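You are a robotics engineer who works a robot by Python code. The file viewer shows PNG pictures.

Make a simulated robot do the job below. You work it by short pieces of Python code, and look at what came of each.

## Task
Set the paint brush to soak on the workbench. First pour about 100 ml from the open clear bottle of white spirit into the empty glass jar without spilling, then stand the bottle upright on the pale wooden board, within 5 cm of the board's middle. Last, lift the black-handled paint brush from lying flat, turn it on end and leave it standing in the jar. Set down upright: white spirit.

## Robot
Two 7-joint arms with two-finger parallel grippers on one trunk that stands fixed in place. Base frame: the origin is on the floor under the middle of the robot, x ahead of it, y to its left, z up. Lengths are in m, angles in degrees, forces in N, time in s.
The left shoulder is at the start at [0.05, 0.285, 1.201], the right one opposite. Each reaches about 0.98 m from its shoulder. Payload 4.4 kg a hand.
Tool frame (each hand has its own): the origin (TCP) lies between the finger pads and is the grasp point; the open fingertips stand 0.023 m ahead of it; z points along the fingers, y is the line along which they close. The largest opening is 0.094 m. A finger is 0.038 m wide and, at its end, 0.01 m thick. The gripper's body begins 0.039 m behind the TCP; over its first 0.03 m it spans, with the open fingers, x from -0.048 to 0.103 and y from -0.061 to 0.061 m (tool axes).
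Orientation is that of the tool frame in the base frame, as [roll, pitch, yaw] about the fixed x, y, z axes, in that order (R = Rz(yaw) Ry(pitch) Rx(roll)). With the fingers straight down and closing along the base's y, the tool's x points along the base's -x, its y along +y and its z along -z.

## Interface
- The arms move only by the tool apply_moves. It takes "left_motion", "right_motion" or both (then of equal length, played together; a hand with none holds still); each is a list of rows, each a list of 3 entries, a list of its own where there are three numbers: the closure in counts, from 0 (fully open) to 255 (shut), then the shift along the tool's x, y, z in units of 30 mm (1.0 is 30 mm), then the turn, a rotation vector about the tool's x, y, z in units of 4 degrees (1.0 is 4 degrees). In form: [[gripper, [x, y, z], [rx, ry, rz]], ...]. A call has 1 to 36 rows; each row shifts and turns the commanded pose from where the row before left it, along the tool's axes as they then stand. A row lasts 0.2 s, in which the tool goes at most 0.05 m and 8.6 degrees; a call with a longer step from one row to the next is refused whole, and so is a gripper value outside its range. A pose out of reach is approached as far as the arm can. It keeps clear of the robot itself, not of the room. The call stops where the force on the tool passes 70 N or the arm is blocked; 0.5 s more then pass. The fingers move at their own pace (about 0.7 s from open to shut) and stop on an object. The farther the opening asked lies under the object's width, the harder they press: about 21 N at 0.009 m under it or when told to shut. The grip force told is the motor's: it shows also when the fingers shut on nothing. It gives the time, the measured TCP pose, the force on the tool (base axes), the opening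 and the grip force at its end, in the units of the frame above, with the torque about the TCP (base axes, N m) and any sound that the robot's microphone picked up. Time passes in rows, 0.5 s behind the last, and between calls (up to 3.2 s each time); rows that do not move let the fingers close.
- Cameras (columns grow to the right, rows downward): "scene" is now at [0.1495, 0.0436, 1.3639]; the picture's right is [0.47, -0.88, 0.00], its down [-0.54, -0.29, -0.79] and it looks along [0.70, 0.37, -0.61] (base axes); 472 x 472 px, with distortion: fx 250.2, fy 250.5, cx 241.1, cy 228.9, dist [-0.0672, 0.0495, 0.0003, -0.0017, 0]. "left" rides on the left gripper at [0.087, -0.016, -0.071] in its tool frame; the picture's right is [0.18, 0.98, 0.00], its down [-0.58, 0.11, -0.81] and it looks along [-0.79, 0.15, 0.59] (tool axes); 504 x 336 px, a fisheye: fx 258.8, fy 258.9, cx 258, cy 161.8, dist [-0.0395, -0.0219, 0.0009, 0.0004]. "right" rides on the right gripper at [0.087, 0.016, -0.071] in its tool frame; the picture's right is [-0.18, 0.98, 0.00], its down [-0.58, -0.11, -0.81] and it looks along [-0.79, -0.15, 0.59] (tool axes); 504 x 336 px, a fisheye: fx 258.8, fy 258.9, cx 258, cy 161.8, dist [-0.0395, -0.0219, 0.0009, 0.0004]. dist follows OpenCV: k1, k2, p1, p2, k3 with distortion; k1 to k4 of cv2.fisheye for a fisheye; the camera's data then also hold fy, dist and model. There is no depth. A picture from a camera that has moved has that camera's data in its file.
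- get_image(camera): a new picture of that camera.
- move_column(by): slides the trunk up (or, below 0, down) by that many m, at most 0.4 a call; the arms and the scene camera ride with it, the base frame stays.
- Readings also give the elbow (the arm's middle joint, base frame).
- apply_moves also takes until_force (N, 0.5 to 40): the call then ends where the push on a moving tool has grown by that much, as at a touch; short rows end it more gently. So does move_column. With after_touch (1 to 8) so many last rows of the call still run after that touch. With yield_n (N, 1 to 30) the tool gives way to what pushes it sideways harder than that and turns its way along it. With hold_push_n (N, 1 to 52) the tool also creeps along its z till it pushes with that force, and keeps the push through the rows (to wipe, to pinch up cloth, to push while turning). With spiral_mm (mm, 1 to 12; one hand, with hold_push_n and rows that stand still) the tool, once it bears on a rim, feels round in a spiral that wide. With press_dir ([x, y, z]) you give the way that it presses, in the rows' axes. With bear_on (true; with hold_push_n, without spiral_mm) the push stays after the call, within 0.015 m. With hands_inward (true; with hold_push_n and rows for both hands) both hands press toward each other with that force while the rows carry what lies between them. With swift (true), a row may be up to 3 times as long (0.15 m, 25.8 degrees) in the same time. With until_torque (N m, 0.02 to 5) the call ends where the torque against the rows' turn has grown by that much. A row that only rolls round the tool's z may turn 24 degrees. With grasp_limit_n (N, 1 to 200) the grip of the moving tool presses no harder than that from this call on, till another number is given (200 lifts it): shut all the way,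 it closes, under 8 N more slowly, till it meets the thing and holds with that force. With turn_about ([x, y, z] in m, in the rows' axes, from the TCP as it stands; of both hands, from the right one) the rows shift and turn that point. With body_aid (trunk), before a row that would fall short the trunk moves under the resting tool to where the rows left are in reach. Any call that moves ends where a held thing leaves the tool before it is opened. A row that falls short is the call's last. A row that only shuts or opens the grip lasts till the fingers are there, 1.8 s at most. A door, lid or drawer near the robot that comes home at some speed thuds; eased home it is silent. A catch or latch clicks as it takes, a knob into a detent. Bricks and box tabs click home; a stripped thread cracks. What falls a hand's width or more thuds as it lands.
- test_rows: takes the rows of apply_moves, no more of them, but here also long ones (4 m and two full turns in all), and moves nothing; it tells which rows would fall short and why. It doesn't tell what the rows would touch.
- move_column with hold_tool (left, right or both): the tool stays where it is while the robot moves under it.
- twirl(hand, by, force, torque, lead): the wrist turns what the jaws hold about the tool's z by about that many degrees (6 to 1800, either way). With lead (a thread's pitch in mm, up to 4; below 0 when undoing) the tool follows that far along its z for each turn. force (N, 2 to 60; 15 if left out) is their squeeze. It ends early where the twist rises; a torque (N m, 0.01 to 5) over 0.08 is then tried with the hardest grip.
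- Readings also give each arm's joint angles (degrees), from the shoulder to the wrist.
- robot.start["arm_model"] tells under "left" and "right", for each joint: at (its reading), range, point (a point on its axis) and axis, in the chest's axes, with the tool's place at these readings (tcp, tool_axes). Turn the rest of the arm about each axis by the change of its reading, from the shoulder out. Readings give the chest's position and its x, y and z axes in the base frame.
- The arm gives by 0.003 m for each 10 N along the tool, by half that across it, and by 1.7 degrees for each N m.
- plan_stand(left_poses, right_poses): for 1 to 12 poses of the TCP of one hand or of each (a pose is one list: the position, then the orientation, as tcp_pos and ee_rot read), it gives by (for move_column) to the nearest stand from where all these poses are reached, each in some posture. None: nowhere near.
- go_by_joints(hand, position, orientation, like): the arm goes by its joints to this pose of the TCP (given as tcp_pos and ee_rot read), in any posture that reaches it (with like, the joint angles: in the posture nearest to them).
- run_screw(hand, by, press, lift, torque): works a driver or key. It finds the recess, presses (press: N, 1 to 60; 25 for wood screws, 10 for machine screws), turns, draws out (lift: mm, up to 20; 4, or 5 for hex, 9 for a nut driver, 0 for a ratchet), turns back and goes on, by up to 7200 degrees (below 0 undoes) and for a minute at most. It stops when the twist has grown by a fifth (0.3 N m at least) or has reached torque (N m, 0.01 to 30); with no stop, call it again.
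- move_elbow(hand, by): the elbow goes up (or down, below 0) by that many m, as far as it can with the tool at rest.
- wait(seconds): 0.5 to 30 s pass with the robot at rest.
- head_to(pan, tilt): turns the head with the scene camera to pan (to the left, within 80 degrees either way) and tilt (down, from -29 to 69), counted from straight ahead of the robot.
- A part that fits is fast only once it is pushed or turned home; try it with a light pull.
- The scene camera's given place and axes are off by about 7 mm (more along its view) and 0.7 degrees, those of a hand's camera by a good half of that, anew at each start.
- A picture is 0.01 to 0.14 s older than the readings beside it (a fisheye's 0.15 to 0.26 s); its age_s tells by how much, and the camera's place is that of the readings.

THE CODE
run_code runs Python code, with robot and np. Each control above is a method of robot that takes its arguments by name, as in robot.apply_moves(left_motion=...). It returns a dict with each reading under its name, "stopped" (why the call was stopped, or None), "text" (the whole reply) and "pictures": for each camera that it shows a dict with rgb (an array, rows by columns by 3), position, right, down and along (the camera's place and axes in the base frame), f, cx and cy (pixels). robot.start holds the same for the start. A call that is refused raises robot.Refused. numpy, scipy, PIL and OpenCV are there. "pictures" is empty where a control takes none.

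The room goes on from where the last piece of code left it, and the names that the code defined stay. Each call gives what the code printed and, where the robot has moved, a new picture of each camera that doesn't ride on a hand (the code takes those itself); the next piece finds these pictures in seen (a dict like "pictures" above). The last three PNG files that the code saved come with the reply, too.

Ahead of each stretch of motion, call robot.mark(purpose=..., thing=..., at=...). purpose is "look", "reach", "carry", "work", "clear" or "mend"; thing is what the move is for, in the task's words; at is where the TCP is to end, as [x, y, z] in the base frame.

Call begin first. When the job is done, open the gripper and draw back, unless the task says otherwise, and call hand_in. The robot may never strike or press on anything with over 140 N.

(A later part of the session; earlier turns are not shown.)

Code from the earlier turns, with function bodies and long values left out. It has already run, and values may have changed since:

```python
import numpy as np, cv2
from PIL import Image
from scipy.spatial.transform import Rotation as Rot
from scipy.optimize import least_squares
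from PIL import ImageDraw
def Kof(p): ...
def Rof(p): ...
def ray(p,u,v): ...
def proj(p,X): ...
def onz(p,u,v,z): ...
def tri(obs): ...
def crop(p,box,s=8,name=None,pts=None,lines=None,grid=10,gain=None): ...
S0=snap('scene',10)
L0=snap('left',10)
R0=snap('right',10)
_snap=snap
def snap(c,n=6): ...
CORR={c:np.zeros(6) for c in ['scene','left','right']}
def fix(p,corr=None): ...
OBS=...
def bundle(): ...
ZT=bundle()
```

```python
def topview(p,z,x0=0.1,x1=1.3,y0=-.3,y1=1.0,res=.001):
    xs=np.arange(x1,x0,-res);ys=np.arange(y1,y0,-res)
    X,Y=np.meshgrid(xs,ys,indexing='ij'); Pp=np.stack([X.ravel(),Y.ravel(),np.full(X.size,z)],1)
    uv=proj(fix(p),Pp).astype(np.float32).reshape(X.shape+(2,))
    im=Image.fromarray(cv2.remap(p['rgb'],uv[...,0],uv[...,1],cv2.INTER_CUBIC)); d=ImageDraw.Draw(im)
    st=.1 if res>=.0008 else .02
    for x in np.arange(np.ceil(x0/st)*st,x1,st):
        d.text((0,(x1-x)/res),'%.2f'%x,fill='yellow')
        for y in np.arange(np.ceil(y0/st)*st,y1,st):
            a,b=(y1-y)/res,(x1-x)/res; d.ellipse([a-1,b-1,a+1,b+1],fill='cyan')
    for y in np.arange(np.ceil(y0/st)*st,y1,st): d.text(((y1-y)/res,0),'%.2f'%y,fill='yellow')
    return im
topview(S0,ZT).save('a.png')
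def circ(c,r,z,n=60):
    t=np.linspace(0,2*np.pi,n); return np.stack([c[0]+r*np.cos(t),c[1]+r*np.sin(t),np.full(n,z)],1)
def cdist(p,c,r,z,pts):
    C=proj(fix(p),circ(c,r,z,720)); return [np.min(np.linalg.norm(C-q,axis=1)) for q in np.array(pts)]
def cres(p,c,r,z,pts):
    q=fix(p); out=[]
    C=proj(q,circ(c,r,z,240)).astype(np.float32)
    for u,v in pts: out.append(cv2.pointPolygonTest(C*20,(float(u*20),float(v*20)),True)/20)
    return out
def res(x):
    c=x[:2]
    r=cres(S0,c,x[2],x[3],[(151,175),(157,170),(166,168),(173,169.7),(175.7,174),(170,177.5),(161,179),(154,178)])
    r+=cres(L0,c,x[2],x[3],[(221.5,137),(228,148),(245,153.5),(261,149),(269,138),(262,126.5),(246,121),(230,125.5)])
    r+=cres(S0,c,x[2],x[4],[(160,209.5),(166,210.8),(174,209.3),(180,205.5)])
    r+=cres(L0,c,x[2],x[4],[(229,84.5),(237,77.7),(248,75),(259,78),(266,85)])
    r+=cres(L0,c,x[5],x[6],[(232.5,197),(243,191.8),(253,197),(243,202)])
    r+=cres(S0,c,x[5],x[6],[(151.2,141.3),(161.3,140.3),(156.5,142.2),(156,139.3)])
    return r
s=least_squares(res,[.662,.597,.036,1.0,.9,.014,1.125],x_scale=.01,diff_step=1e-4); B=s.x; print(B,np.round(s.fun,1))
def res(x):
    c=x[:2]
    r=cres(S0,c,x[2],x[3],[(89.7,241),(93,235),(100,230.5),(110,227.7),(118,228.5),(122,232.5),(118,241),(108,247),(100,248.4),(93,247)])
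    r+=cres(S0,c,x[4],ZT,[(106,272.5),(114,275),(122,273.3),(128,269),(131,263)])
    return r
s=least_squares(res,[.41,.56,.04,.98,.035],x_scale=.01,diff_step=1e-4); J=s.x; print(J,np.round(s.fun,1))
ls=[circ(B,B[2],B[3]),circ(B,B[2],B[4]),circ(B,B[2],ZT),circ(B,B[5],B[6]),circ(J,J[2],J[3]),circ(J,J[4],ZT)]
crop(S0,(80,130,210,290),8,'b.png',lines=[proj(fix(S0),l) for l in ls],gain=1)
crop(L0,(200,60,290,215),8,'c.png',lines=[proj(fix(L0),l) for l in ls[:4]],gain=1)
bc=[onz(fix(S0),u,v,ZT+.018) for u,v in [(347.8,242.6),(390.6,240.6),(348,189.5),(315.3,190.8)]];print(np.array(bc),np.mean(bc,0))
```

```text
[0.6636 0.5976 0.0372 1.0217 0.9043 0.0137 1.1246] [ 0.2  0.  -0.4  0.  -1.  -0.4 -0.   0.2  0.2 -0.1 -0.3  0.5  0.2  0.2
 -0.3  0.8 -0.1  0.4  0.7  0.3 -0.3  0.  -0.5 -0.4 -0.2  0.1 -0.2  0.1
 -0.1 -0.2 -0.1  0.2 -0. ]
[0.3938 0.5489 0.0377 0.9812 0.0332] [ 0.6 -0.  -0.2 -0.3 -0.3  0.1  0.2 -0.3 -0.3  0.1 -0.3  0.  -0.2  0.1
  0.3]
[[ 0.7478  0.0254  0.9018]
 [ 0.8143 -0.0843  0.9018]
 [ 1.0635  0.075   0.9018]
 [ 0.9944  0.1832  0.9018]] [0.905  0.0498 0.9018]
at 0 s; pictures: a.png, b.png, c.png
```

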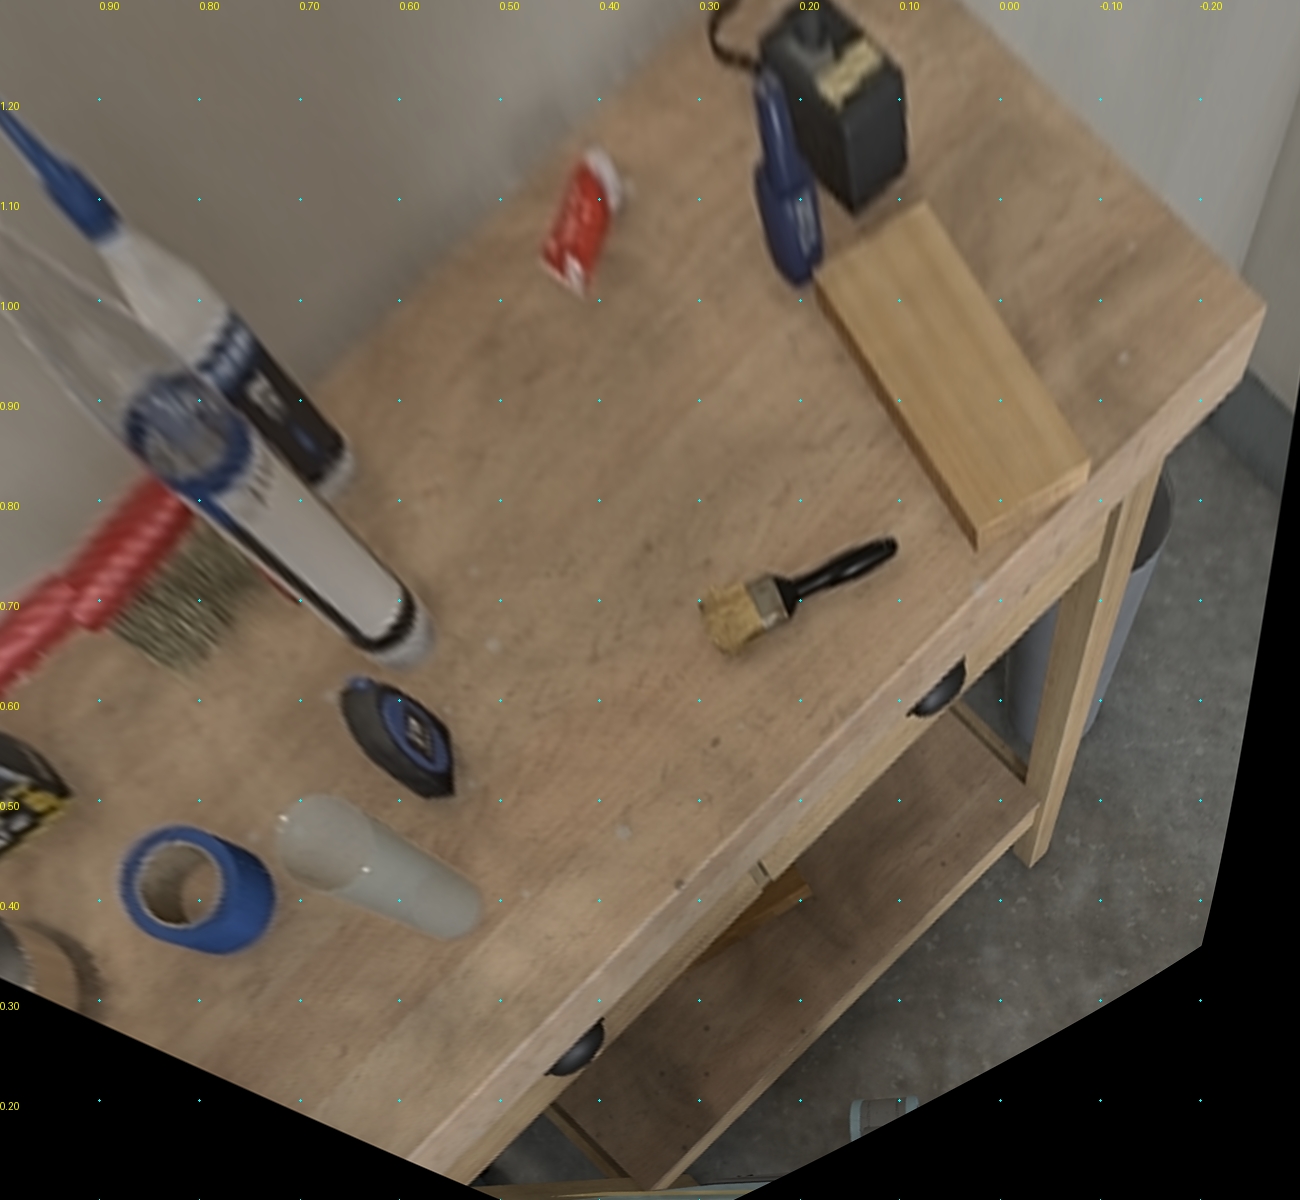

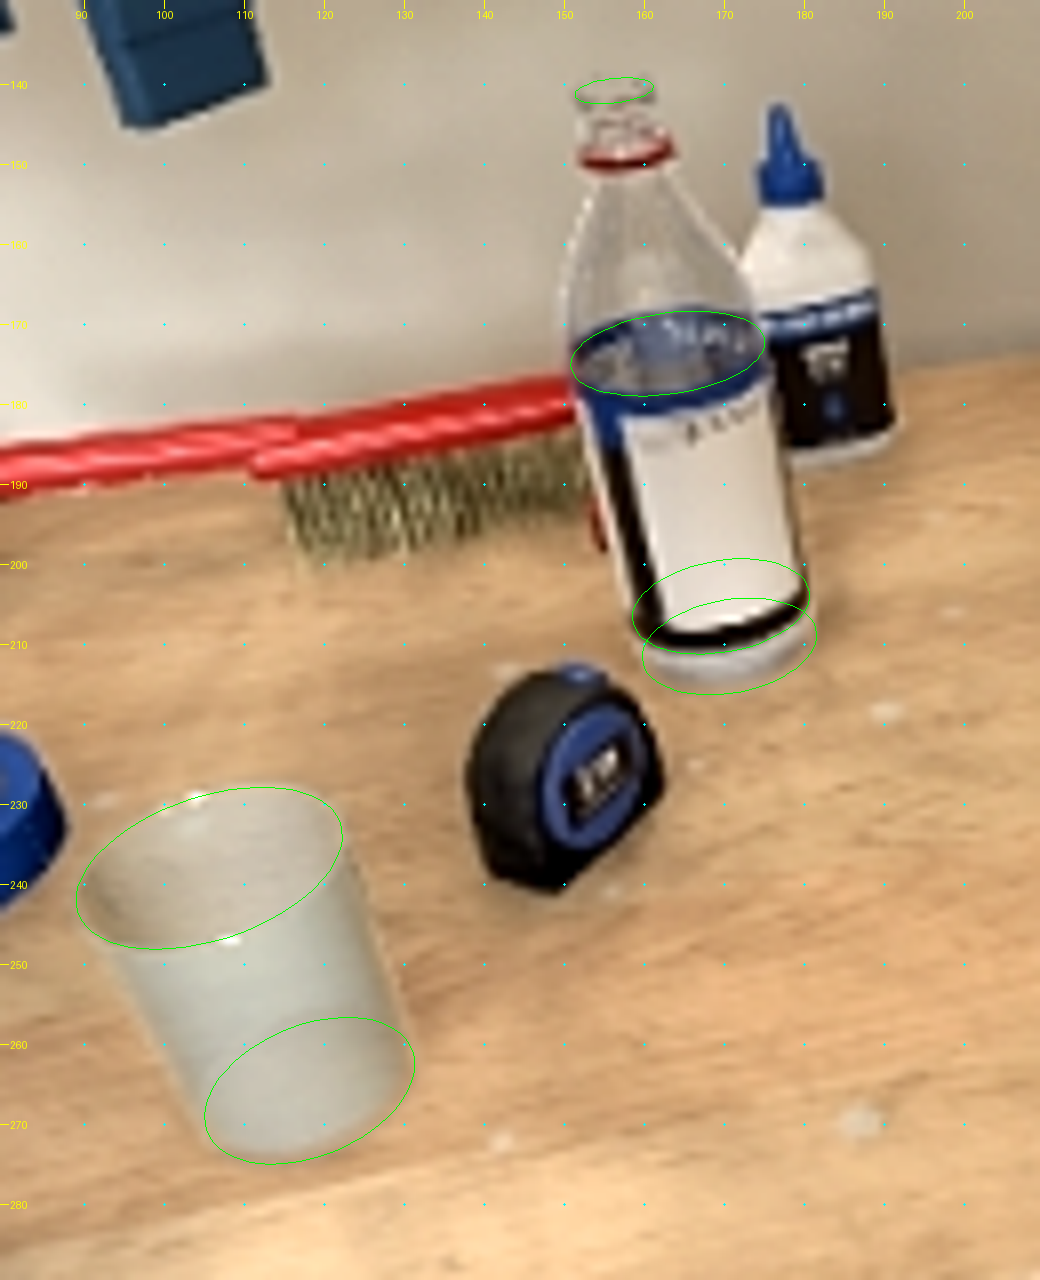

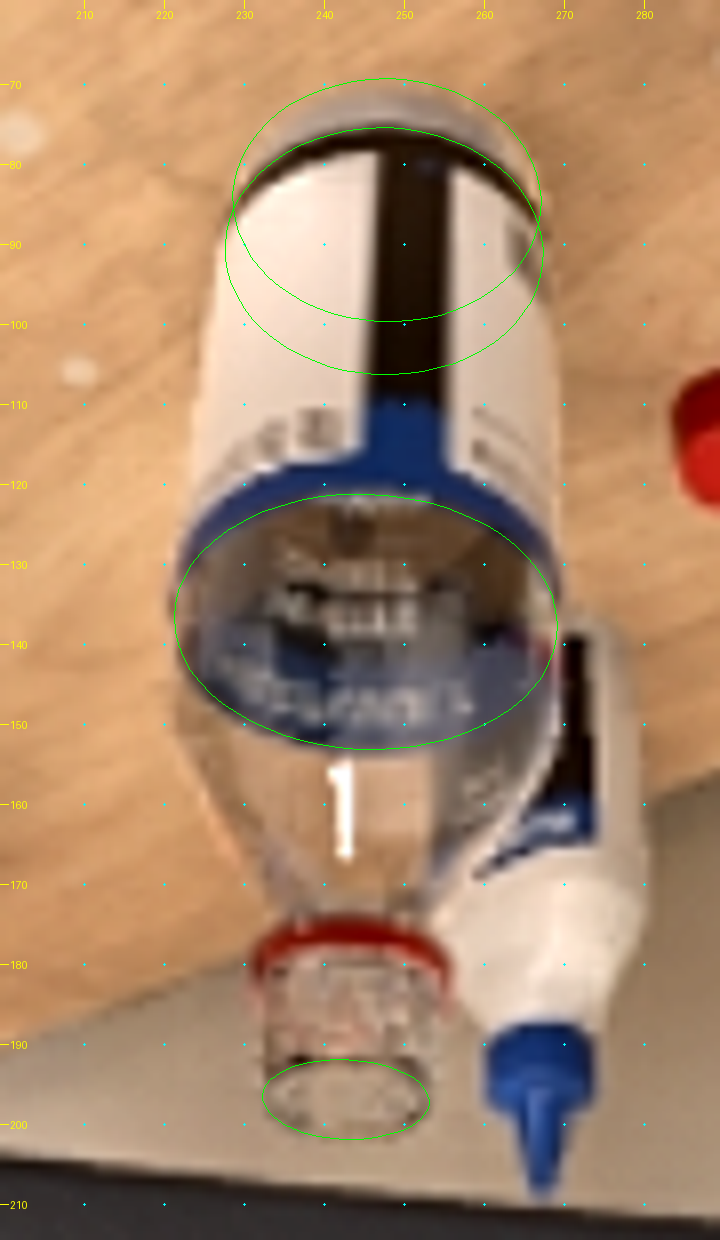

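```python
AM=robot.start['arm_model']; CH=np.array(robot.start['chest position'])
def fk(h,q,ch=None):
    m=AM[h]; R=np.eye(3); t=np.zeros(3); pts=[]; ax=[]
    for i in range(7):
        p=np.array(m['point'][i]);a=np.array(m['axis'][i]);a=a/np.linalg.norm(a)
        pts.append(R@p+t); ax.append(R@a)
        Ri=Rot.from_rotvec(a*np.radians(q[i]-m['at'][i])).as_matrix()
        t=t+R@(p-Ri@p); R=R@Ri
    c=CH if ch is None else ch
    return R@np.array(m['tcp'])+t+c, R@np.array(m['tool_axes']).T, np.array(pts)+c, np.array(ax)
def ik(h,p,R,q0,ch=None,it=60):
    q=np.array(q0,float); rg=np.array(AM[h]['range'])
    for k in range(it):
        x,Rx,pts,ax=fk(h,q,ch)
        e=np.r_[p-x,.25*Rot.from_matrix(R@Rx.T).as_rotvec()]
        if np.linalg.norm(e)<2e-4: break
        Jm=np.r_[np.cross(ax,x-pts).T,.25*ax.T]
        w=np.ones(7)
        for _ in range(3):
            Jw=Jm*w; dq=np.degrees(w*(Jw.T@np.linalg.solve(Jw@Jw.T+1e-4*np.eye(6),e)))
            bad=((q+dq<rg[:,0])&(q<rg[:,0]+.5))|((q+dq>rg[:,1])&(q>rg[:,1]-.5))
            if not (bad&(w>0)).any(): break
            w[bad]=0
        dq*=min(1,15/max(1e-9,abs(dq).max())); q=np.clip(q+dq,rg[:,0],rg[:,1])
    return q,np.linalg.norm(e)
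def Rz(a): return Rot.from_euler('z',a,degrees=True).as_matrix()
def Ry(a): return Rot.from_euler('y',a,degrees=True).as_matrix()
def Rx(a): return Rot.from_euler('x',a,degrees=True).as_matrix()
def side(yaw,pitch=0,roll=0):
    # camera on top, fingers along yaw, pitched down; roll>0 tips the tool x to the right
    return Rz(yaw)@Ry(pitch)@np.array([[0,0,1],[0,-1,0],[1,0,0.]])@Rz(roll)
def sols(h,p,R,n=60,ch=None):
    rg=np.array(AM[h]['range']); rng=np.random.default_rng(0); out=[]
    for i in range(n):
        q,e=ik(h,np.array(p),R,rng.uniform(rg[:,0],rg[:,1]),ch)
        if e<1e-3: out.append(q)
    out.sort(key=lambda q:fk(h,q,ch)[2][3][2]); return out
def show(h,p,R,ch=None,k=8):
    o=sols(h,p,R,ch=ch)
    for q in o[::max(1,len(o)//k)]: print('  ',np.round(q),np.round(fk(h,q,ch)[2][3],2))
for y in (0,25,45):
    print('grasp',y); show('left',[.66,.595,ZT+.13],side(y))
for y,r in ((55,-80),(-45,80),(-20,80)):
    R=side(y,0,r); p=np.array([J[0],J[1],1.01])-.12*R[:,0]; print('pour',y,r,p); show('left',p,R)
print('board'); show('left',[.9,.05,1.03],side(-20))
print('brush'); show('left',[.727,.152,.91],side(-68,90))
for y in (-45,0,45,90):
    print('jar',y); show('left',[J[0],J[1],1.05],side(y))
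```

```text
grasp 0
   [  19.   16.   30.   96. -126.   43.  -41.] [0.2  0.41 0.83]
   [  9.  40.  10.  96.  50. -21. 170.] [0.12 0.56 0.89]
   [   8.   47.    4.   96.   40.  -15. -172.] [0.11 0.59 0.92]
   [   8.   55.   -3.   96. -164.   11.   39.] [0.1  0.63 0.96]
   [ 10.  62. -12.  96. 164.  11.  79.] [0.1  0.65 1.01]
   [  66.  -14.   88.   96. -156.   82.  -91.] [0.42 0.2  1.03]
   [ 77. -13. 101.  96.  15. -86.  78.] [0.45 0.21 1.1 ]
   [  99.   77. -128.   96.  -55.  -34.  -31.] [0.16 0.69 1.21]
   [-66. 107.  33.  96. -55. -39. -25.] [0.18 0.68 1.24]
   [ 114.   13.  147.   96.  157.   83. -149.] [0.43 0.39 1.35]
grasp 25
   [ 20.   8.  27. 100.   6. -32. 172.] [0.21 0.35 0.82]
   [ 24.   2.  33. 100.  12. -34. 159.] [0.23 0.31 0.82]
   [  30.   -5.   42.  100. -162.   36.  -38.] [0.27 0.26 0.84]
   [ 12.  35.   5. 100. 164.  35.  47.] [0.14 0.53 0.87]
   [ 12.  38.   3. 100. 162.  36.  51.] [0.14 0.54 0.88]
   [  14.   53.  -12.  100.  -24.  -42. -105.] [0.13 0.62 0.96]
   [ 35.  71. -49. 100. -25. -51. -78.] [0.15 0.68 1.08]
   [ 111.   67. -144.  100.  159.   62.  132.] [0.22 0.67 1.25]
   [-61. 120.  22. 100. 162.  64. 140.] [0.25 0.65 1.29]
grasp 45
   [  22.    6.   22.   99.  -39.  -37. -150.] [0.22 0.34 0.82]
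   [ 30.  -7.  36.  99. 148.  28.   6.] [0.27 0.24 0.84]
   [ 34. -12.  43.  99. -25. -24. 172.] [0.29 0.21 0.87]
   [ 37. -15.  47.  99. -19. -23. 161.] [0.31 0.19 0.88]
   [ 49. -23.  63.  99.   5. -21. 124.] [0.35 0.14 0.95]
   [ 63.  68. -82.  99. 164.  77. 106.] [0.21 0.67 1.12]
   [  91.  -23.  118.   99. -140.   41. -135.] [0.44 0.14 1.2 ]
   [ 92. -22. 119.  99.  40. -42.  44.] [0.44 0.14 1.21]
   [-64. 128.  23.  99.   4. -81. -43.] [0.3  0.61 1.3 ]
pour 55 -80 [0.4907 0.4811 0.9892]
   [ -0.  -3.  12. 125. -61. -51. -56.] [0.07 0.27 0.78]
   [ -3.  20.  -1. 125. 124.  72. 138.] [0.05 0.43 0.81]
   [  6. -22.  25. 125. -59. -33. -72.] [0.11 0.13 0.81]
   [  6. -23.  26. 125. 122.  33. 108.] [0.11 0.13 0.81]
   [  7. -23.  26. 125. 122.  32. 107.] [0.11 0.13 0.82]
   [ 21.  63. -46. 125. 147. 107. 172.] [0.14 0.65 1.01]
   [  42.   68.  -71.  125.  -25. -112.    2.] [0.17 0.67 1.07]
   [  66.   69.  -99.  125.  -16. -115.   11.] [0.2  0.67 1.13]
   [ -66.  133.   21.  125.   16. -115.   49.] [0.32 0.59 1.3 ]
pour -45 80 [0.4774 0.6324 0.9892]
   [ 13.  21.  52.  92.  97. -98.  37.] [0.15 0.45 0.83]
   [   9.   24.   48.   92.  -79.   92. -144.] [0.12 0.47 0.83]
   [  27.   12.   64.   92.   81. -115.   37.] [0.24 0.39 0.84]
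   [ 170.  138. -145.   92.  126.  -70.   26.] [0.01 0.58 0.9 ]
   [-15.  47.  32.  92. 134. -65.  22.] [-0.    0.6   0.93]
   [-59.  79.  35.  92.  12.  53. 160.] [0.   0.7  1.15]
   [  75.   96. -107.   92.   25.   56.  150.] [0.03 0.7  1.2 ]
   [119.  39. 143.  92.  92. 107. 120.] [0.34 0.56 1.34]
   [125.  45. 147.  92.  85.  99. 121.] [0.3  0.59 1.35]
pour -20 80 [0.4343 0.6599 0.9892]
   [  13.   11.   64.  105.  -98.   88. -140.] [0.15 0.39 0.8 ]
   [  25.    7.   73.  105. -108.  101. -143.] [0.23 0.35 0.83]
   [  32.    5.   78.  105.   65. -108.   34.] [0.27 0.34 0.85]
   [ 161.  147. -135.  105.  112.  -51.   35.] [-0.05  0.53  0.87]
   [-33.  44.  41. 105. 133. -37.  23.] [-0.1   0.59  0.95]
   [ 129.  122. -139.  105.   -7.   28.  172.] [-0.11  0.65  1.06]
   [ -63.   64.   45.  105. -164.  -29.  -27.] [-0.1   0.67  1.11]
   [ 51. 104. -92. 105.  61.  45. 121.] [-0.02  0.7   1.25]
   [-21. 116. -45. 105.  85.  70. 112.] [0.12 0.67 1.35]
board
   [  48.  -11.  -10.   56. -160.   17.  -19.] [0.37 0.2  0.94]
   [  49.  -10.  -12.   56. -162.   16.  -15.] [0.37 0.21 0.94]
   [ 49.  -8. -15.  56.  15. -16. 172.] [0.37 0.22 0.94]
   [  50.   -4.  -23.   56.    7.  -15. -172.] [0.38 0.25 0.95]
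   [  48.  -21.   10.   56. -151.   21.  -49.] [0.36 0.14 0.95]
   [ 49. -23.  14.  56.  30. -22. 126.] [0.35 0.13 0.96]
   [ 57.   6. -47.  56. 163.  16.  57.] [0.41 0.31 0.99]
   [ 71.  13. -79.  56. -30. -23. -78.] [0.44 0.36 1.07]
   [  91.   10. -121.   57.  153.   33.  141.] [0.47 0.34 1.19]
brush
   [ 46. -16.   5.  68. 164. 113. -66.] [0.35 0.17 0.93]
   [  50.    4.  -27.   68. -155.  111.  -43.] [0.38 0.31 0.94]
   [ 47. -22.  15.  68. 152. 111. -73.] [0.35 0.13 0.95]
   [ 47. -23.  16.  68. 151. 110. -73.] [0.35 0.13 0.95]
   [  54.   11.  -41.   68. -140.  107.  -35.] [0.4  0.35 0.97]
   [ 76.  22. -84.  68.  77. -86. 158.] [0.43 0.42 1.11]
   [  86.   21. -102.   68.   92.  -76.  159.] [0.45 0.42 1.17]
   [  96.   18. -121.   68.  -73.   66.  -23.] [0.45 0.4  1.23]
   [ 107.    7. -146.   68.  -45.   52.  -33.] [0.45 0.33 1.31]
jar -45
   [  7.  14.  57. 116. -80.  99. -48.] [0.11 0.4  0.8 ]
   [  20.    6.   65.  116.   91. -114.  134.] [0.2  0.35 0.81]
   [ 21.   6.  65. 116. -89. 115. -46.] [0.2  0.35 0.81]
   [ 159.  146. -134.  116.  -58.   67.  -60.] [-0.06  0.53  0.88]
   [-45.  51.  46. 116. -32.  49. -81.] [-0.12  0.62  1.01]
   [-58.  59.  50. 116. 164. -44.  85.] [-0.12  0.65  1.08]
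   [ 100.  114. -119.  116.    5.   43. -114.] [-0.1   0.67  1.16]
   [  49.  110.  -84.  116. -145.  -50.   40.] [-0.04  0.69  1.28]
   [ 145.   43.  135.  116.   77.   93. -169.] [0.23 0.58 1.44]
jar 0
   [   0.    0.   55.  134. -116.   66.  -39.] [0.06 0.31 0.78]
   [ 32. -14.  76. 134.  53. -97. 122.] [0.27 0.2  0.85]
   [ 144.  147. -138.  134. -125.   22.   -3.] [-0.14  0.53  0.91]
   [ -41.   37.   42.  134.   46.  -17. -172.] [-0.15  0.55  0.95]
   [ 130.  136. -137.  134. -164.   12.   43.] [-0.16  0.59  1.  ]
   [-57.  50.  45. 134. -19. -12. -99.] [-0.16  0.61  1.05]
   [ 102.  120. -126.  134.  124.   23.  126.] [-0.14  0.66  1.15]
   [ 128.   24.  136.  134.  135.  110. -170.] [0.35 0.47 1.42]
   [139.  34. 138. 134. -52. -99.  -0.] [0.28 0.53 1.45]
jar 45
   [ -4.  -4.  33. 141. 164.  46.  11.] [0.03 0.27 0.78]
   [ -7.   1.  31. 141. 161.  48.  18.] [0.01 0.3  0.78]
   [  3. -14.  40. 141.  -7. -43. 172.] [0.09 0.19 0.79]
   [-15.  15.  25. 141. 153.  54.  37.] [-0.04  0.4   0.8 ]
   [-19.  24.  22. 141. 150.  59.  48.] [-0.06  0.46  0.83]
   [ 118.  101. -147.  141.  -26.  -91.  -76.] [-0.    0.7   1.15]
   [  84.   96. -116.  141.  -24.  -94.  -70.] [0.02 0.7  1.19]
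   [ 14.  97. -49. 141. 159.  97. 118.] [0.05 0.7  1.24]
   [101. -23. 132. 141.  32. -78.  58.] [0.44 0.13 1.26]
   [102. -22. 133. 141.  32. -79.  57.] [0.44 0.14 1.27]
   [ 118.   -3.  147.  141. -154.   91. -145.] [0.43 0.27 1.38]
jar 90
   [   4.    5.   15.  129.  -77.  -82. -135.] [0.1  0.33 0.79]
   [ 15. -20.  31. 129.  93.  54.  41.] [0.17 0.15 0.82]
   [ 16. -22.  32. 129.  92.  52.  41.] [0.17 0.14 0.83]
   [  16.  -23.   33.  129.  -89.  -51. -139.] [0.18 0.13 0.83]
   [ 17. -23.  33. 129.  91.  50.  41.] [0.18 0.13 0.83]
   [  1.  38.  -2. 129. 120. 114.  58.] [0.07 0.54 0.87]
   [116. -23. 147. 129.  89. -51.   6.] [0.41 0.13 1.36]
   [ -48.  142.    3.  129. -120.  115.  169.] [0.31 0.55 1.41]
   [ -48.  143.    2.  129.   60. -114.  -10.] [0.31 0.54 1.41]
at 0 s; pictures: none, as the robot has not moved
```

```python
from scipy.spatial.transform import Slerp
from scipy.interpolate import CubicSpline, PchipInterpolator
LAST=robot.start
def meas(h='left',r=None):
    r=r or LAST; return np.array(r[h+'_tcp_pos']),Rot.from_euler('xyz',r[h+'_ee_rot'],degrees=True).as_matrix()
def orth(R): 
    U,_,Vt=np.linalg.svd(R); return U@Vt
def mkrows(p,R,poses,g):
    rows=[]; gs=g if hasattr(g,'__len__') else [g]*len(poses)
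    for (p1,R1),gi in zip(poses,gs):
        rows.append([int(gi),[float(v) for v in R.T@(np.array(p1)-p)/.03],[float(v) for v in np.degrees(Rot.from_matrix(R.T@R1).as_rotvec())/4]]); p,R=np.array(p1),R1
    return rows
def stat(rows): return len(rows),round(max(np.linalg.norm(r[1]) for r in rows)*.03,4),round(max(np.linalg.norm(r[2]) for r in rows)*4,2)
def ease(n,a=.3):
    t=(np.arange(n)+.5)/n; v=np.sin(np.pi/2*np.clip(np.minimum(t,1-t)/a,0,1)); return np.cumsum(v)/v.sum()
def line(A,Bb,n,a=.4):
    sl=Slerp([0,1],Rot.from_matrix([A[1],Bb[1]])); return [(A[0]+(np.array(Bb[0])-A[0])*s,sl(min(s,1)).as_matrix()) for s in ease(n,a)]
GY=-12; RG=side(GY); HG=.12
pg=np.array([B[0],B[1],ZT+HG])-.006*RG[:,2]
ppre=pg-.10*RG[:,2]+[0,0,.03]
q0=np.array(LAST['left_joint angles'])
q1,e=ik('left',ppre,RG,[84,90,-105,110,-85,-25,-10]); print(np.round(q1),e,fk('left',q1)[2][3])
p0,R0m=meas()
path=[]
for s in ease(32,.2):
    x,R,pts,_=fk('left',q0+(q1-q0)*s); path.append((x,orth(R)))
    print(np.round(x,3),np.round(R[:,2],2),np.round(R[:,0],2),np.round(pts[5],3))
path[-1]=(ppre,RG)
rows=mkrows(p0,R0m,path,0); print(stat(rows))
print(robot.test_rows(left_motion=rows))
def pourpose(t,yaw=-35,lipz=1.0,back=.012,Lm=.12):
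    R=side(yaw,0,t); d=Rz(yaw)@[0,-1,0]
    lip=np.array([J[0],J[1],lipz])-back*d
    return lip-R@np.array([Lm,.0137,.006]),R
seq=path[3::4]+[(pg,RG),(pg+[0,0,.1],RG),pourpose(30,lipz=1.12),pourpose(60,lipz=1.03),pourpose(80),pourpose(100),pourpose(60,lipz=1.03),(np.array([.55,.55,1.12]),side(-30)),(np.array([.899,.052,1.06]),side(-20)),(np.array([.899,.052,1.02]),side(-20))]
print(robot.test_rows(left_motion=mkrows(p0,R0m,seq,0)))
```

```text
[  82.   94. -107.  104.  -97.  -24.    2.] 0.000128241448329603 [0.0391 0.7053 1.1962]
[0.455 0.579 1.213] [ 0.01  0.01 -1.  ] [-1.   -0.01 -0.01] [0.454 0.577 1.375]
[0.46  0.585 1.209] [ 0.03  0.04 -1.  ] [-1.   -0.02 -0.03] [0.455 0.578 1.371]
[0.468 0.594 1.203] [ 0.07  0.09 -0.99] [-1.   -0.04 -0.07] [0.457 0.579 1.364]
[0.478 0.608 1.196] [ 0.11  0.16 -0.98] [-0.99 -0.06 -0.12] [0.46  0.581 1.355]
[0.489 0.624 1.19 ] [ 0.16  0.25 -0.95] [-0.98 -0.07 -0.18] [0.463 0.583 1.344]
[0.499 0.642 1.184] [ 0.21  0.35 -0.91] [-0.97 -0.06 -0.24] [0.465 0.586 1.332]
[0.509 0.66  1.181] [ 0.26  0.44 -0.86] [-0.95 -0.04 -0.3 ] [0.467 0.588 1.32 ]
[0.518 0.677 1.179] [ 0.3   0.53 -0.79] [-0.94  0.   -0.35] [0.469 0.591 1.308]
[0.525 0.693 1.18 ] [ 0.34  0.62 -0.71] [-0.92  0.05 -0.39] [0.471 0.593 1.295]
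[0.532 0.707 1.182] [ 0.38  0.69 -0.62] [-0.9   0.12 -0.42] [0.472 0.596 1.283]
[0.539 0.72  1.185] [ 0.41  0.75 -0.52] [-0.88  0.19 -0.43] [0.472 0.599 1.27 ]
[0.545 0.73  1.19 ] [ 0.45  0.79 -0.42] [-0.87  0.27 -0.42] [0.472 0.602 1.257]
[0.55  0.738 1.194] [ 0.48  0.82 -0.31] [-0.85  0.35 -0.4 ] [0.472 0.605 1.244]
[0.555 0.742 1.199] [ 0.52  0.83 -0.2 ] [-0.83  0.43 -0.36] [0.471 0.608 1.231]
[0.56  0.744 1.204] [ 0.56  0.83 -0.09] [-0.81  0.51 -0.3 ] [0.47  0.611 1.218]
[0.565 0.744 1.207] [0.6  0.8  0.01] [-0.78  0.58 -0.22] [0.468 0.614 1.205]
[0.569 0.741 1.21 ] [0.64 0.76 0.11] [-0.75  0.64 -0.13] [0.466 0.617 1.193]
[0.573 0.735 1.21 ] [0.68 0.71 0.19] [-0.72  0.69 -0.03] [0.464 0.62  1.18 ]
[0.577 0.727 1.209] [0.72 0.64 0.26] [-0.68  0.73  0.08] [0.461 0.623 1.167]
[0.58  0.718 1.205] [0.76 0.57 0.31] [-0.64  0.74  0.2 ] [0.457 0.626 1.154]
[0.583 0.707 1.198] [0.8  0.48 0.35] [-0.59  0.74  0.32] [0.453 0.629 1.141]
[0.585 0.695 1.189] [0.84 0.39 0.37] [-0.53  0.72  0.44] [0.449 0.632 1.128]
[0.587 0.683 1.176] [0.88 0.3  0.38] [-0.47  0.68  0.56] [0.444 0.635 1.116]
[0.587 0.67  1.161] [0.91 0.2  0.36] [-0.4   0.62  0.67] [0.439 0.638 1.103]
[0.585 0.658 1.144] [0.94 0.11 0.33] [-0.33  0.55  0.77] [0.433 0.641 1.09 ]
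[0.583 0.647 1.124] [0.96 0.02 0.28] [-0.26  0.45  0.85] [0.427 0.643 1.078]
[0.579 0.638 1.102] [ 0.97 -0.05  0.22] [-0.19  0.34  0.92] [0.421 0.646 1.066]
[0.574 0.63  1.08 ] [ 0.98 -0.11  0.15] [-0.12  0.24  0.96] [0.415 0.649 1.055]
[0.569 0.625 1.061] [ 0.98 -0.16  0.09] [-0.07  0.14  0.99] [0.409 0.651 1.046]
[0.564 0.622 1.046] [ 0.98 -0.19  0.04] [-0.03  0.07  1.  ] [0.405 0.652 1.04 ]
[0.561 0.62  1.037] [ 0.98 -0.2   0.01] [-0.01  0.02  1.  ] [0.402 0.653 1.035]
[0.56  0.62  1.034] [ 0.98 -0.21 -0.  ] [ 0. -0.  1.] [0.401 0.653 1.034]
(32, 0.0241, 8.81)
{'stopped': None, 'text': 'every row is in reach', 'every row is in reach': '', 'pictures': {}}
{'stopped': None, 'text': 'every row is in reach', 'every row is in reach': '', 'pictures': {}}
at 0 s; pictures: scene
```

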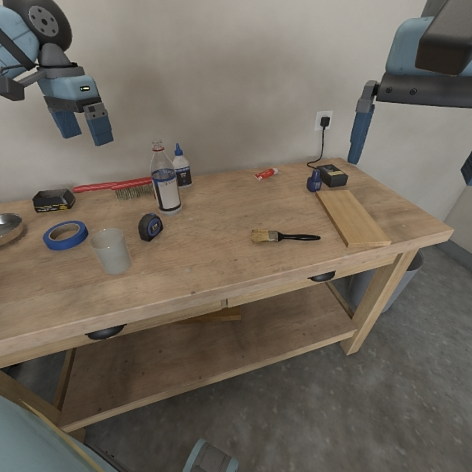

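```python
rv=Rot.from_matrix(RG@R0m.T).as_rotvec(); an=np.linalg.norm(rv); 
for cand in (rv, rv*(1-2*np.pi/an)):
    mid=Rot.from_rotvec(cand/2).as_matrix()@R0m; print(np.degrees(np.linalg.norm(cand)),mid[:,2])
    if mid[1,2]>0: rv1=cand
ppre=pg-.10*RG[:,2]+[0,0,.02]
path=[(p0+(ppre-p0)*s,Rot.from_rotvec(rv1*s).as_matrix()@R0m) for s in ease(28,.2)]
def follow(path,q,h='left',every=2,ch=None):
    for i,(p,R) in enumerate(path):
        q,e=ik(h,p,R,q,ch)
        if i%every==every-1 or i==len(path)-1:
            pts=fk(h,q,ch)[2]; print(i,np.round(p,3),np.round(q),round(e,4),'el',np.round(pts[3],2),'wr',np.round(pts[5],2))
    return q
follow(path,q0)
rows=mkrows(p0,R0m,path,0); print(stat(rows)); print(robot.test_rows(left_motion=rows)['text'])
seq=path[3::4]+seq[8:]
print(robot.test_rows(left_motion=mkrows(p0,R0m,seq,0))['text'])
```

```text
171.45197324453656 [ 0.3869 -0.7521 -0.5335]
188.5480267554634 [ 0.6077  0.6467 -0.4611]
1 [0.456 0.578 1.211] [  87.   84.  -62.  106.   94. -115.   20.] 0.0001 el [0.11 0.7  1.21] wr [0.45 0.57 1.37]
3 [0.462 0.581 1.199] [  87.   83.  -64.  109.   86. -115.   11.] 0.0 el [0.12 0.7  1.21] wr [0.46 0.55 1.36]
5 [0.471 0.584 1.184] [  86.   83.  -66.  112.   74. -112.   -0.] 0.0 el [0.12 0.7  1.2 ] wr [0.45 0.53 1.33]
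7 [0.48  0.588 1.168] [  84.   84.  -68.  116.   63. -107.  -11.] 0.0 el [0.11 0.7  1.2 ] wr [0.45 0.51 1.3 ]
9 [0.489 0.591 1.152] [  82.   86.  -71.  120.   51. -101.  -20.] 0.0 el [0.1 0.7 1.2] wr [0.43 0.49 1.27]
11 [0.498 0.595 1.136] [ 79.  88. -74. 123.  39. -92. -28.] 0.0 el [0.08 0.7  1.2 ] wr [0.42 0.49 1.23]
13 [0.507 0.598 1.12 ] [ 76.  90. -77. 125.  27. -82. -34.] 0.0 el [0.07 0.71 1.2 ] wr [0.41 0.49 1.19]
15 [0.515 0.602 1.104] [ 73.  92. -80. 125.  14. -71. -39.] 0.0 el [0.05 0.71 1.2 ] wr [0.4  0.51 1.16]
17 [0.524 0.606 1.088] [ 70.  94. -83. 124.   0. -59. -41.] 0.0 el [0.04 0.71 1.21] wr [0.39 0.53 1.12]
19 [0.533 0.609 1.072] [ 67.  95. -86. 120. -16. -47. -40.] 0.0 el [0.03 0.71 1.21] wr [0.38 0.55 1.09]
21 [0.542 0.613 1.056] [ 66.  95. -89. 116. -36. -37. -34.] 0.0 el [0.03 0.7  1.21] wr [0.38 0.58 1.06]
23 [0.551 0.616 1.04 ] [ 66.  95. -91. 110. -62. -29. -21.] 0.0001 el [0.04 0.71 1.21] wr [0.39 0.62 1.04]
25 [0.557 0.619 1.028] [ 66.  94. -92. 105. -87. -26.  -5.] 0.0 el [0.04 0.71 1.2 ] wr [0.4  0.64 1.03]
27 [0.56  0.62  1.024] [ 66.  93. -92. 103. -96. -26.   1.] 0.0001 el [0.05 0.71 1.2 ] wr [0.4  0.65 1.02]
(28, 0.0093, 7.87)
every row is in reach
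every row is in reach
at 0 s; pictures: scene
```

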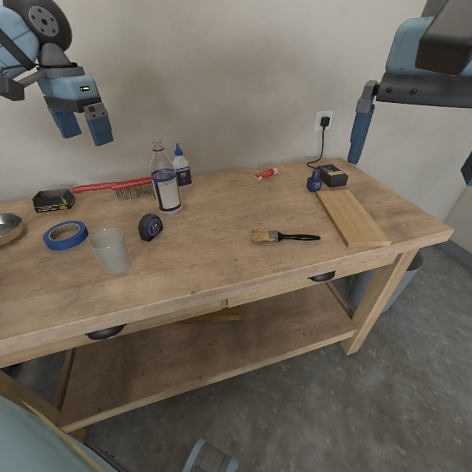

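```python
x,R,pts,ax=fk('left',q0)
def circ3(c,a,r,n=60):
    a=np.array(a)/np.linalg.norm(a); u=np.cross(a,[.1,.2,1]); u/=np.linalg.norm(u); v=np.cross(a,u); t=np.linspace(0,2*np.pi,n)[:,None]
    return c+r*(u*np.cos(t)+v*np.sin(t))
ls=[circ3(pts[5],pts[5]-S0['position'],r) for r in (.04,.06)]
ls+=[np.array([x+R@[a,s*.047,b] for a,b in [(-.019,-.03),(-.019,.023),(.019,.023),(.019,-.03)]]) for s in (-1,1)]
ls+=[np.array([x+R@[a,b,-.069] for a,b in [(-.048,-.061),(-.048,.061),(.103,.061),(.103,-.061),(-.048,-.061)]])]
crop(S0,(0,0,140,160),7,'a.png',lines=[proj(fix(S0),l) for l in ls])
GY=-20; RG=side(GY)
pg=np.array([B[0],B[1],ZT+HG])-.006*RG[:,2]
ppre=pg-.085*RG[:,2]+[0,0,.04]
rv=Rot.from_matrix(RG@R0m.T).as_rotvec(); an=np.linalg.norm(rv); rv1=rv*(1-2*np.pi/an)
def bez(P,s):
    P=[np.array(q,float) for q in P]
    while len(P)>1: P=[a+(b-a)*s for a,b in zip(P,P[1:])]
    return P[0]
path=[(bez([p0,[.50,.66,1.17],ppre],s),Rot.from_rotvec(rv1*s).as_matrix()@R0m) for s in ease(28,.2)]
follow(path,q0)
rows=mkrows(p0,R0m,path,0); print(stat(rows)); print(robot.test_rows(left_motion=rows)['text'])
seq=path[3::4]+[(pg,RG),(pg+[0,0,.1],RG)]+seq[9:]
print(robot.test_rows(left_motion=mkrows(p0,R0m,seq,0))['text'])
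```

```text
1 [0.455 0.581 1.213] [  88.   84.  -62.  106.   94. -115.   19.] 0.0001 el [0.11 0.7  1.21] wr [0.45 0.57 1.37]
3 [0.461 0.59  1.207] [  89.   84.  -65.  108.   85. -114.    9.] 0.0 el [0.11 0.7  1.21] wr [0.45 0.56 1.37]
5 [0.47  0.602 1.198] [  88.   85.  -66.  111.   74. -111.   -4.] 0.0 el [0.11 0.7  1.21] wr [0.45 0.54 1.35]
7 [0.479 0.611 1.188] [  86.   86.  -68.  115.   62. -105.  -15.] 0.0 el [0.09 0.7  1.21] wr [0.44 0.53 1.32]
9 [0.488 0.62  1.176] [ 84.  89. -70. 118.  52. -96. -25.] 0.0 el [0.08 0.7  1.2 ] wr [0.42 0.53 1.29]
11 [0.498 0.626 1.164] [ 81.  92. -73. 121.  41. -85. -33.] 0.0 el [0.06 0.71 1.21] wr [0.41 0.53 1.26]
13 [0.508 0.632 1.15 ] [ 78.  95. -76. 123.  30. -72. -39.] 0.0 el [0.04 0.71 1.21] wr [0.4  0.53 1.22]
15 [0.518 0.635 1.135] [ 75.  97. -79. 122.  17. -59. -42.] 0.0 el [0.02 0.7  1.21] wr [0.39 0.55 1.18]
17 [0.53  0.637 1.119] [ 73.  98. -83. 120.   1. -46. -42.] 0.0 el [0.01 0.7  1.21] wr [0.38 0.57 1.15]
19 [0.541 0.637 1.102] [ 72.  98. -87. 116. -19. -33. -37.] 0.0 el [0.01 0.7  1.21] wr [0.38 0.6  1.11]
21 [0.553 0.636 1.083] [ 75.  97. -93. 111. -48. -24. -21.] 0.0001 el [0.02 0.7  1.21] wr [0.39 0.63 1.09]
23 [0.565 0.633 1.065] [ 76.  95. -97. 105. -88. -21.   6.] 0.0 el [0.03 0.71 1.2 ] wr [0.4  0.66 1.06]
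25 [0.575 0.63  1.05 ] [  75.   93.  -97.   99. -117.  -24.   25.] 0.0 el [0.05 0.71 1.2 ] wr [0.42 0.68 1.05]
27 [0.578 0.629 1.044] [  74.   92.  -96.   98. -125.  -26.   30.] 0.0001 el [0.06 0.71 1.2 ] wr [0.43 0.68 1.04]
(28, 0.0114, 8.11)
every row is in reach
every row is in reach
at 0 s; pictures: scene, a.png
```

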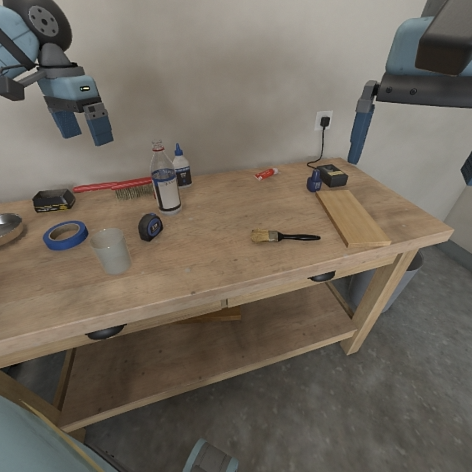

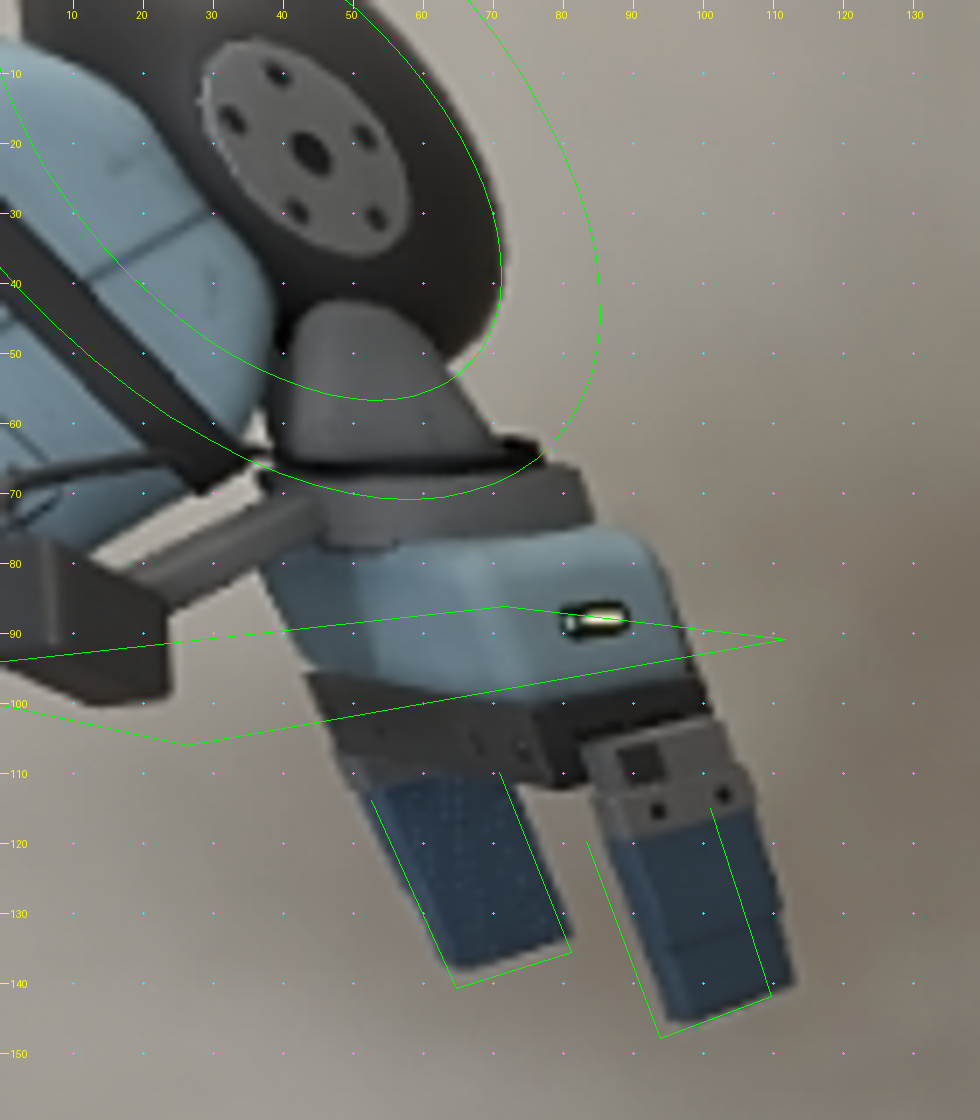

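```python
CMD=(p0,R0m)
def brief(r):
    print({k:r[k] for k in r if k.startswith('left') or k in('stopped','time_s','chest position') or not (k.startswith('right') or k in ('text','pictures','chest axes','head pan, tilt','trunk travel left (down, up)'))})
def go(path,g,**kw):
    global CMD,LAST
    rows=mkrows(CMD[0],CMD[1],path,g); print(stat(rows))
    r=robot.apply_moves(left_motion=rows,**kw); LAST=r
    CMD=(np.array(path[-1][0]),path[-1][1]) if not r['stopped'] else meas()
    p,R=meas(); brief(r); print('err mm',np.round((p-path[-1][0])*1000,1),'deg',np.round(np.degrees(Rot.from_matrix(R@path[-1][1].T).as_rotvec()),2))
    return r
robot.mark(purpose='reach',thing='bottle of white spirit',at=[float(v) for v in pg])
r=go(path,0); print(r['text'])
L1=snap('left',8);S1=snap('scene',8); T1=meas()
ls=[circ(B,B[2],B[3]),circ(B,B[2],B[4]),circ(B,B[2],ZT),circ(B,B[5],B[6])]
crop(L1,(0,0,504,336),3,'a.png',lines=[proj(fix(L1),l) for l in ls],grid=20)
```

```text
(28, 0.0114, 8.11)
{'stopped': None, 'time_s': 5.9, 'left_tcp_pos': [0.579, 0.6277, 1.0438], 'left_ee_rot': [-42.6, -89.9, -157.5], 'left_contact_force': [0.3, 0.8, 1.0], 'left_torque': [0.0, 0.01, 0.01], 'left_grip_width': 0.0942, 'left_grasp_force': 0.1, 'left_joint angles': [66.9, 91.6, -89.5, 97.6, -124.3, -26.0, 29.1], 'left_elbow': [0.0572, 0.7056, 1.1981], "left joints allow a turn about the tool's z of": [200.0, -140.0], 'chest position': [0.0005, 0.0003, 1.2005]}
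err mm [ 0.9 -1.1 -0. ] deg [ 0.04 -0.09 -0.1 ]
time_s: 5.9
left_tcp_pos: [0.579, 0.6277, 1.0438]
left_ee_rot: [-42.6, -89.9, -157.5]
left_contact_force: [0.3, 0.8, 1.0]
left_torque: [0.0, 0.01, 0.01]
left_grip_width: 0.0942
left_grasp_force: 0.1
left_joint angles: [66.9, 91.6, -89.5, 97.6, -124.3, -26.0, 29.1]
left_elbow: [0.0572, 0.7056, 1.1981]
right_tcp_pos: [0.4323, 0.0047, 1.2795]
right_ee_rot: [-179.9, 0.0, -179.9]
right_contact_force: [0.8, -0.1, 0.2]
right_torque: [0.01, 0.01, -0.01]
right_grip_width: 0.0939
right_grasp_force: 0.0
right_joint angles: [106.1, 15.1, -72.3, 103.8, -68.8, 106.6, -85.7]
right_elbow: [0.4441, -0.3765, 1.3202]
left joints allow a turn about the tool's z of: [200.0, -140.0]
trunk travel left (down, up): [-0.281, 0.283]
chest position: [0.0005, 0.0003, 1.2005]
chest axes: [[1.0, 0.0, -0.0001], [0.0, 1.0, 0.0], [0.0001, 0.0, 1.0]]
head pan, tilt: [28.0, 37.7]
at 6 s; pictures: scene, a.png
```

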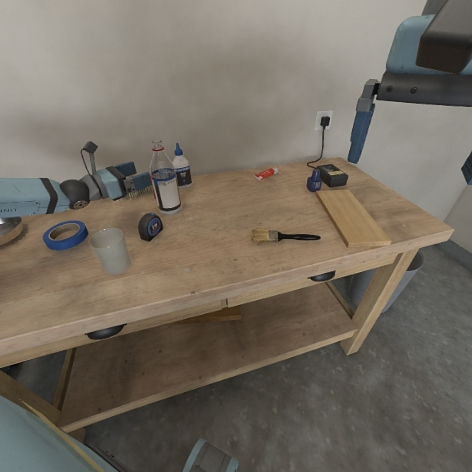

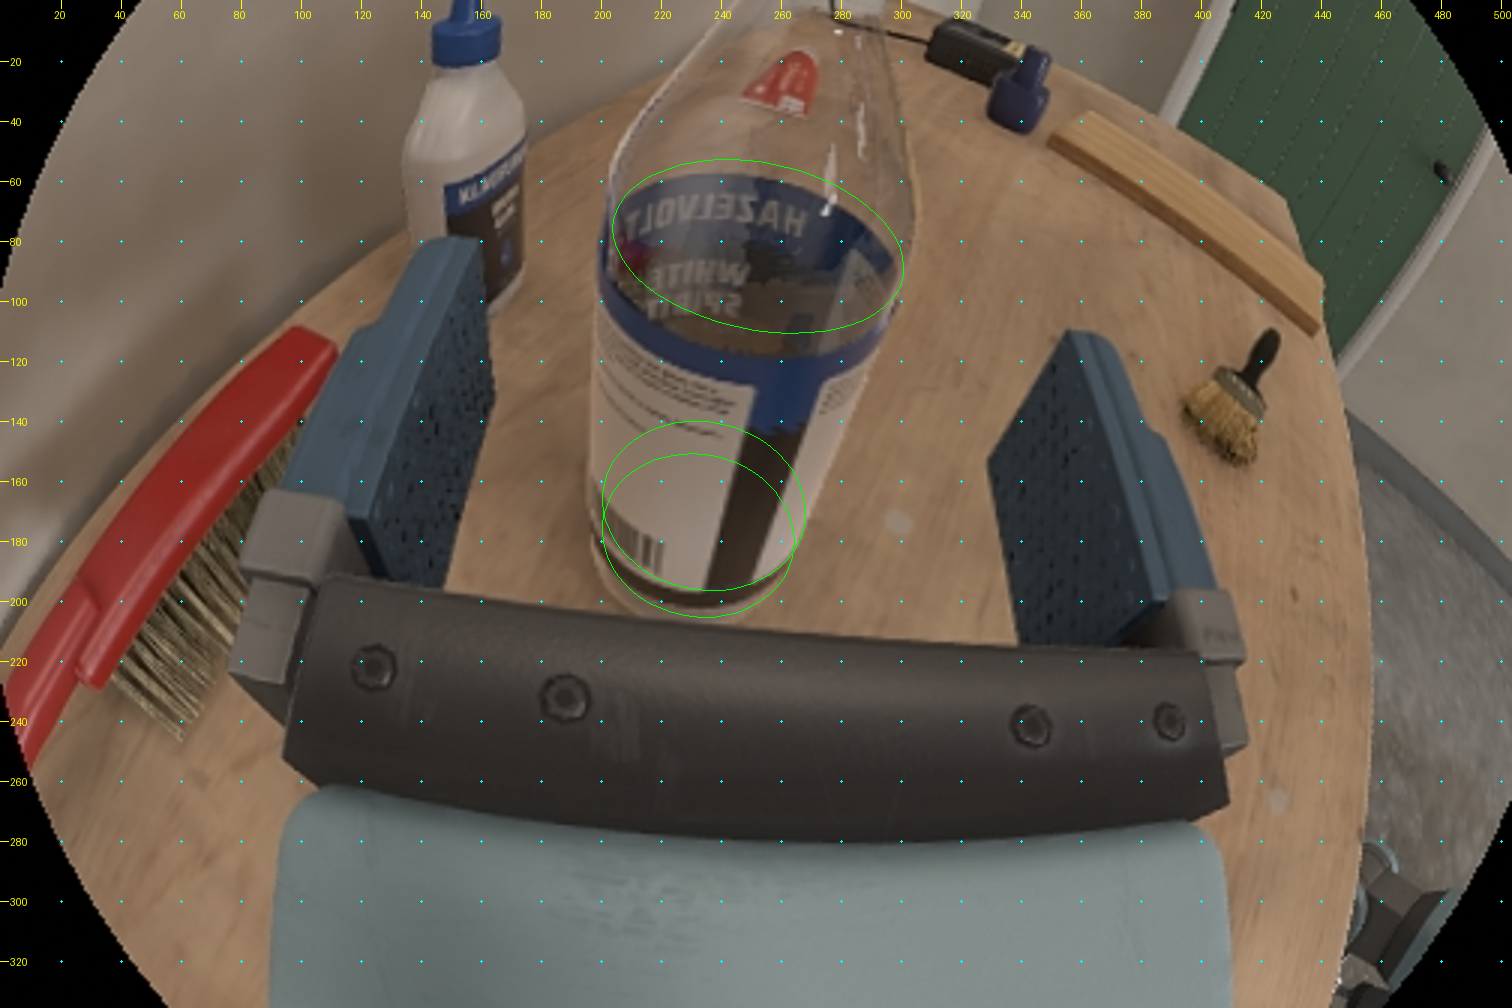

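```python
pr={n:tri([(fix(p),u,v) for p,u,v in o[1]])[0] for n,o in OBS.items()}
for n in pr: print(n,np.round(proj(fix(L1),pr[n])[0],1))
crop(L1,(280,20,460,200),7,'a.png',gain=1)
crop(L1,(180,0,320,215),6,'b.png',gain=1)
x,R=T1
ls=[np.array([x+R@[a,s*.047,b] for a,b in [(-.019,-.03),(-.019,.023),(.019,.023),(.019,-.03)]]) for s in (-1,1)]
print([proj(fix(L1),l[1:3]) for l in ls]); print([proj(L1,l[1:3]) for l in ls])
crop(S1,(60,130,200,280),8,'c.png',lines=[proj(fix(S1),l) for l in ls],gain=1)
print(S1['position'],S1['along'])
```

```text
spot1 [302.9 167.7]
spot2 [268.4 126.7]
glue [156.9 -16.1]
tape [320.2 235.6]
s3 [335.4 276.1]
s4 [433.5 190.3]
bend [425.6 103.9]
b1low [437.4 105.6]
b2 [440.9  86.1]
b3 [362.7  31.4]
corner [427.5  60.1]
s5 [420.2  64.8]
s6 [400.9  46.3]
s7 [443.6 115.3]
s8 [351.4 106.9]
tube [263.9  30.8]
[array([[171.3435, 131.4663],
       [167.5872,  76.4751]]), array([[330.3137, 151.4625],
       [357.967 , 106.1696]])]
[array([[170.8054, 129.4569],
       [166.7426,  73.5527]]), array([[331.3733, 149.2048],
       [359.1266, 103.0489]])]
[0.1496 0.0437 1.3629] [ 0.6984  0.3714 -0.6118]
at 6 s; pictures: a.png, b.png, c.png
```

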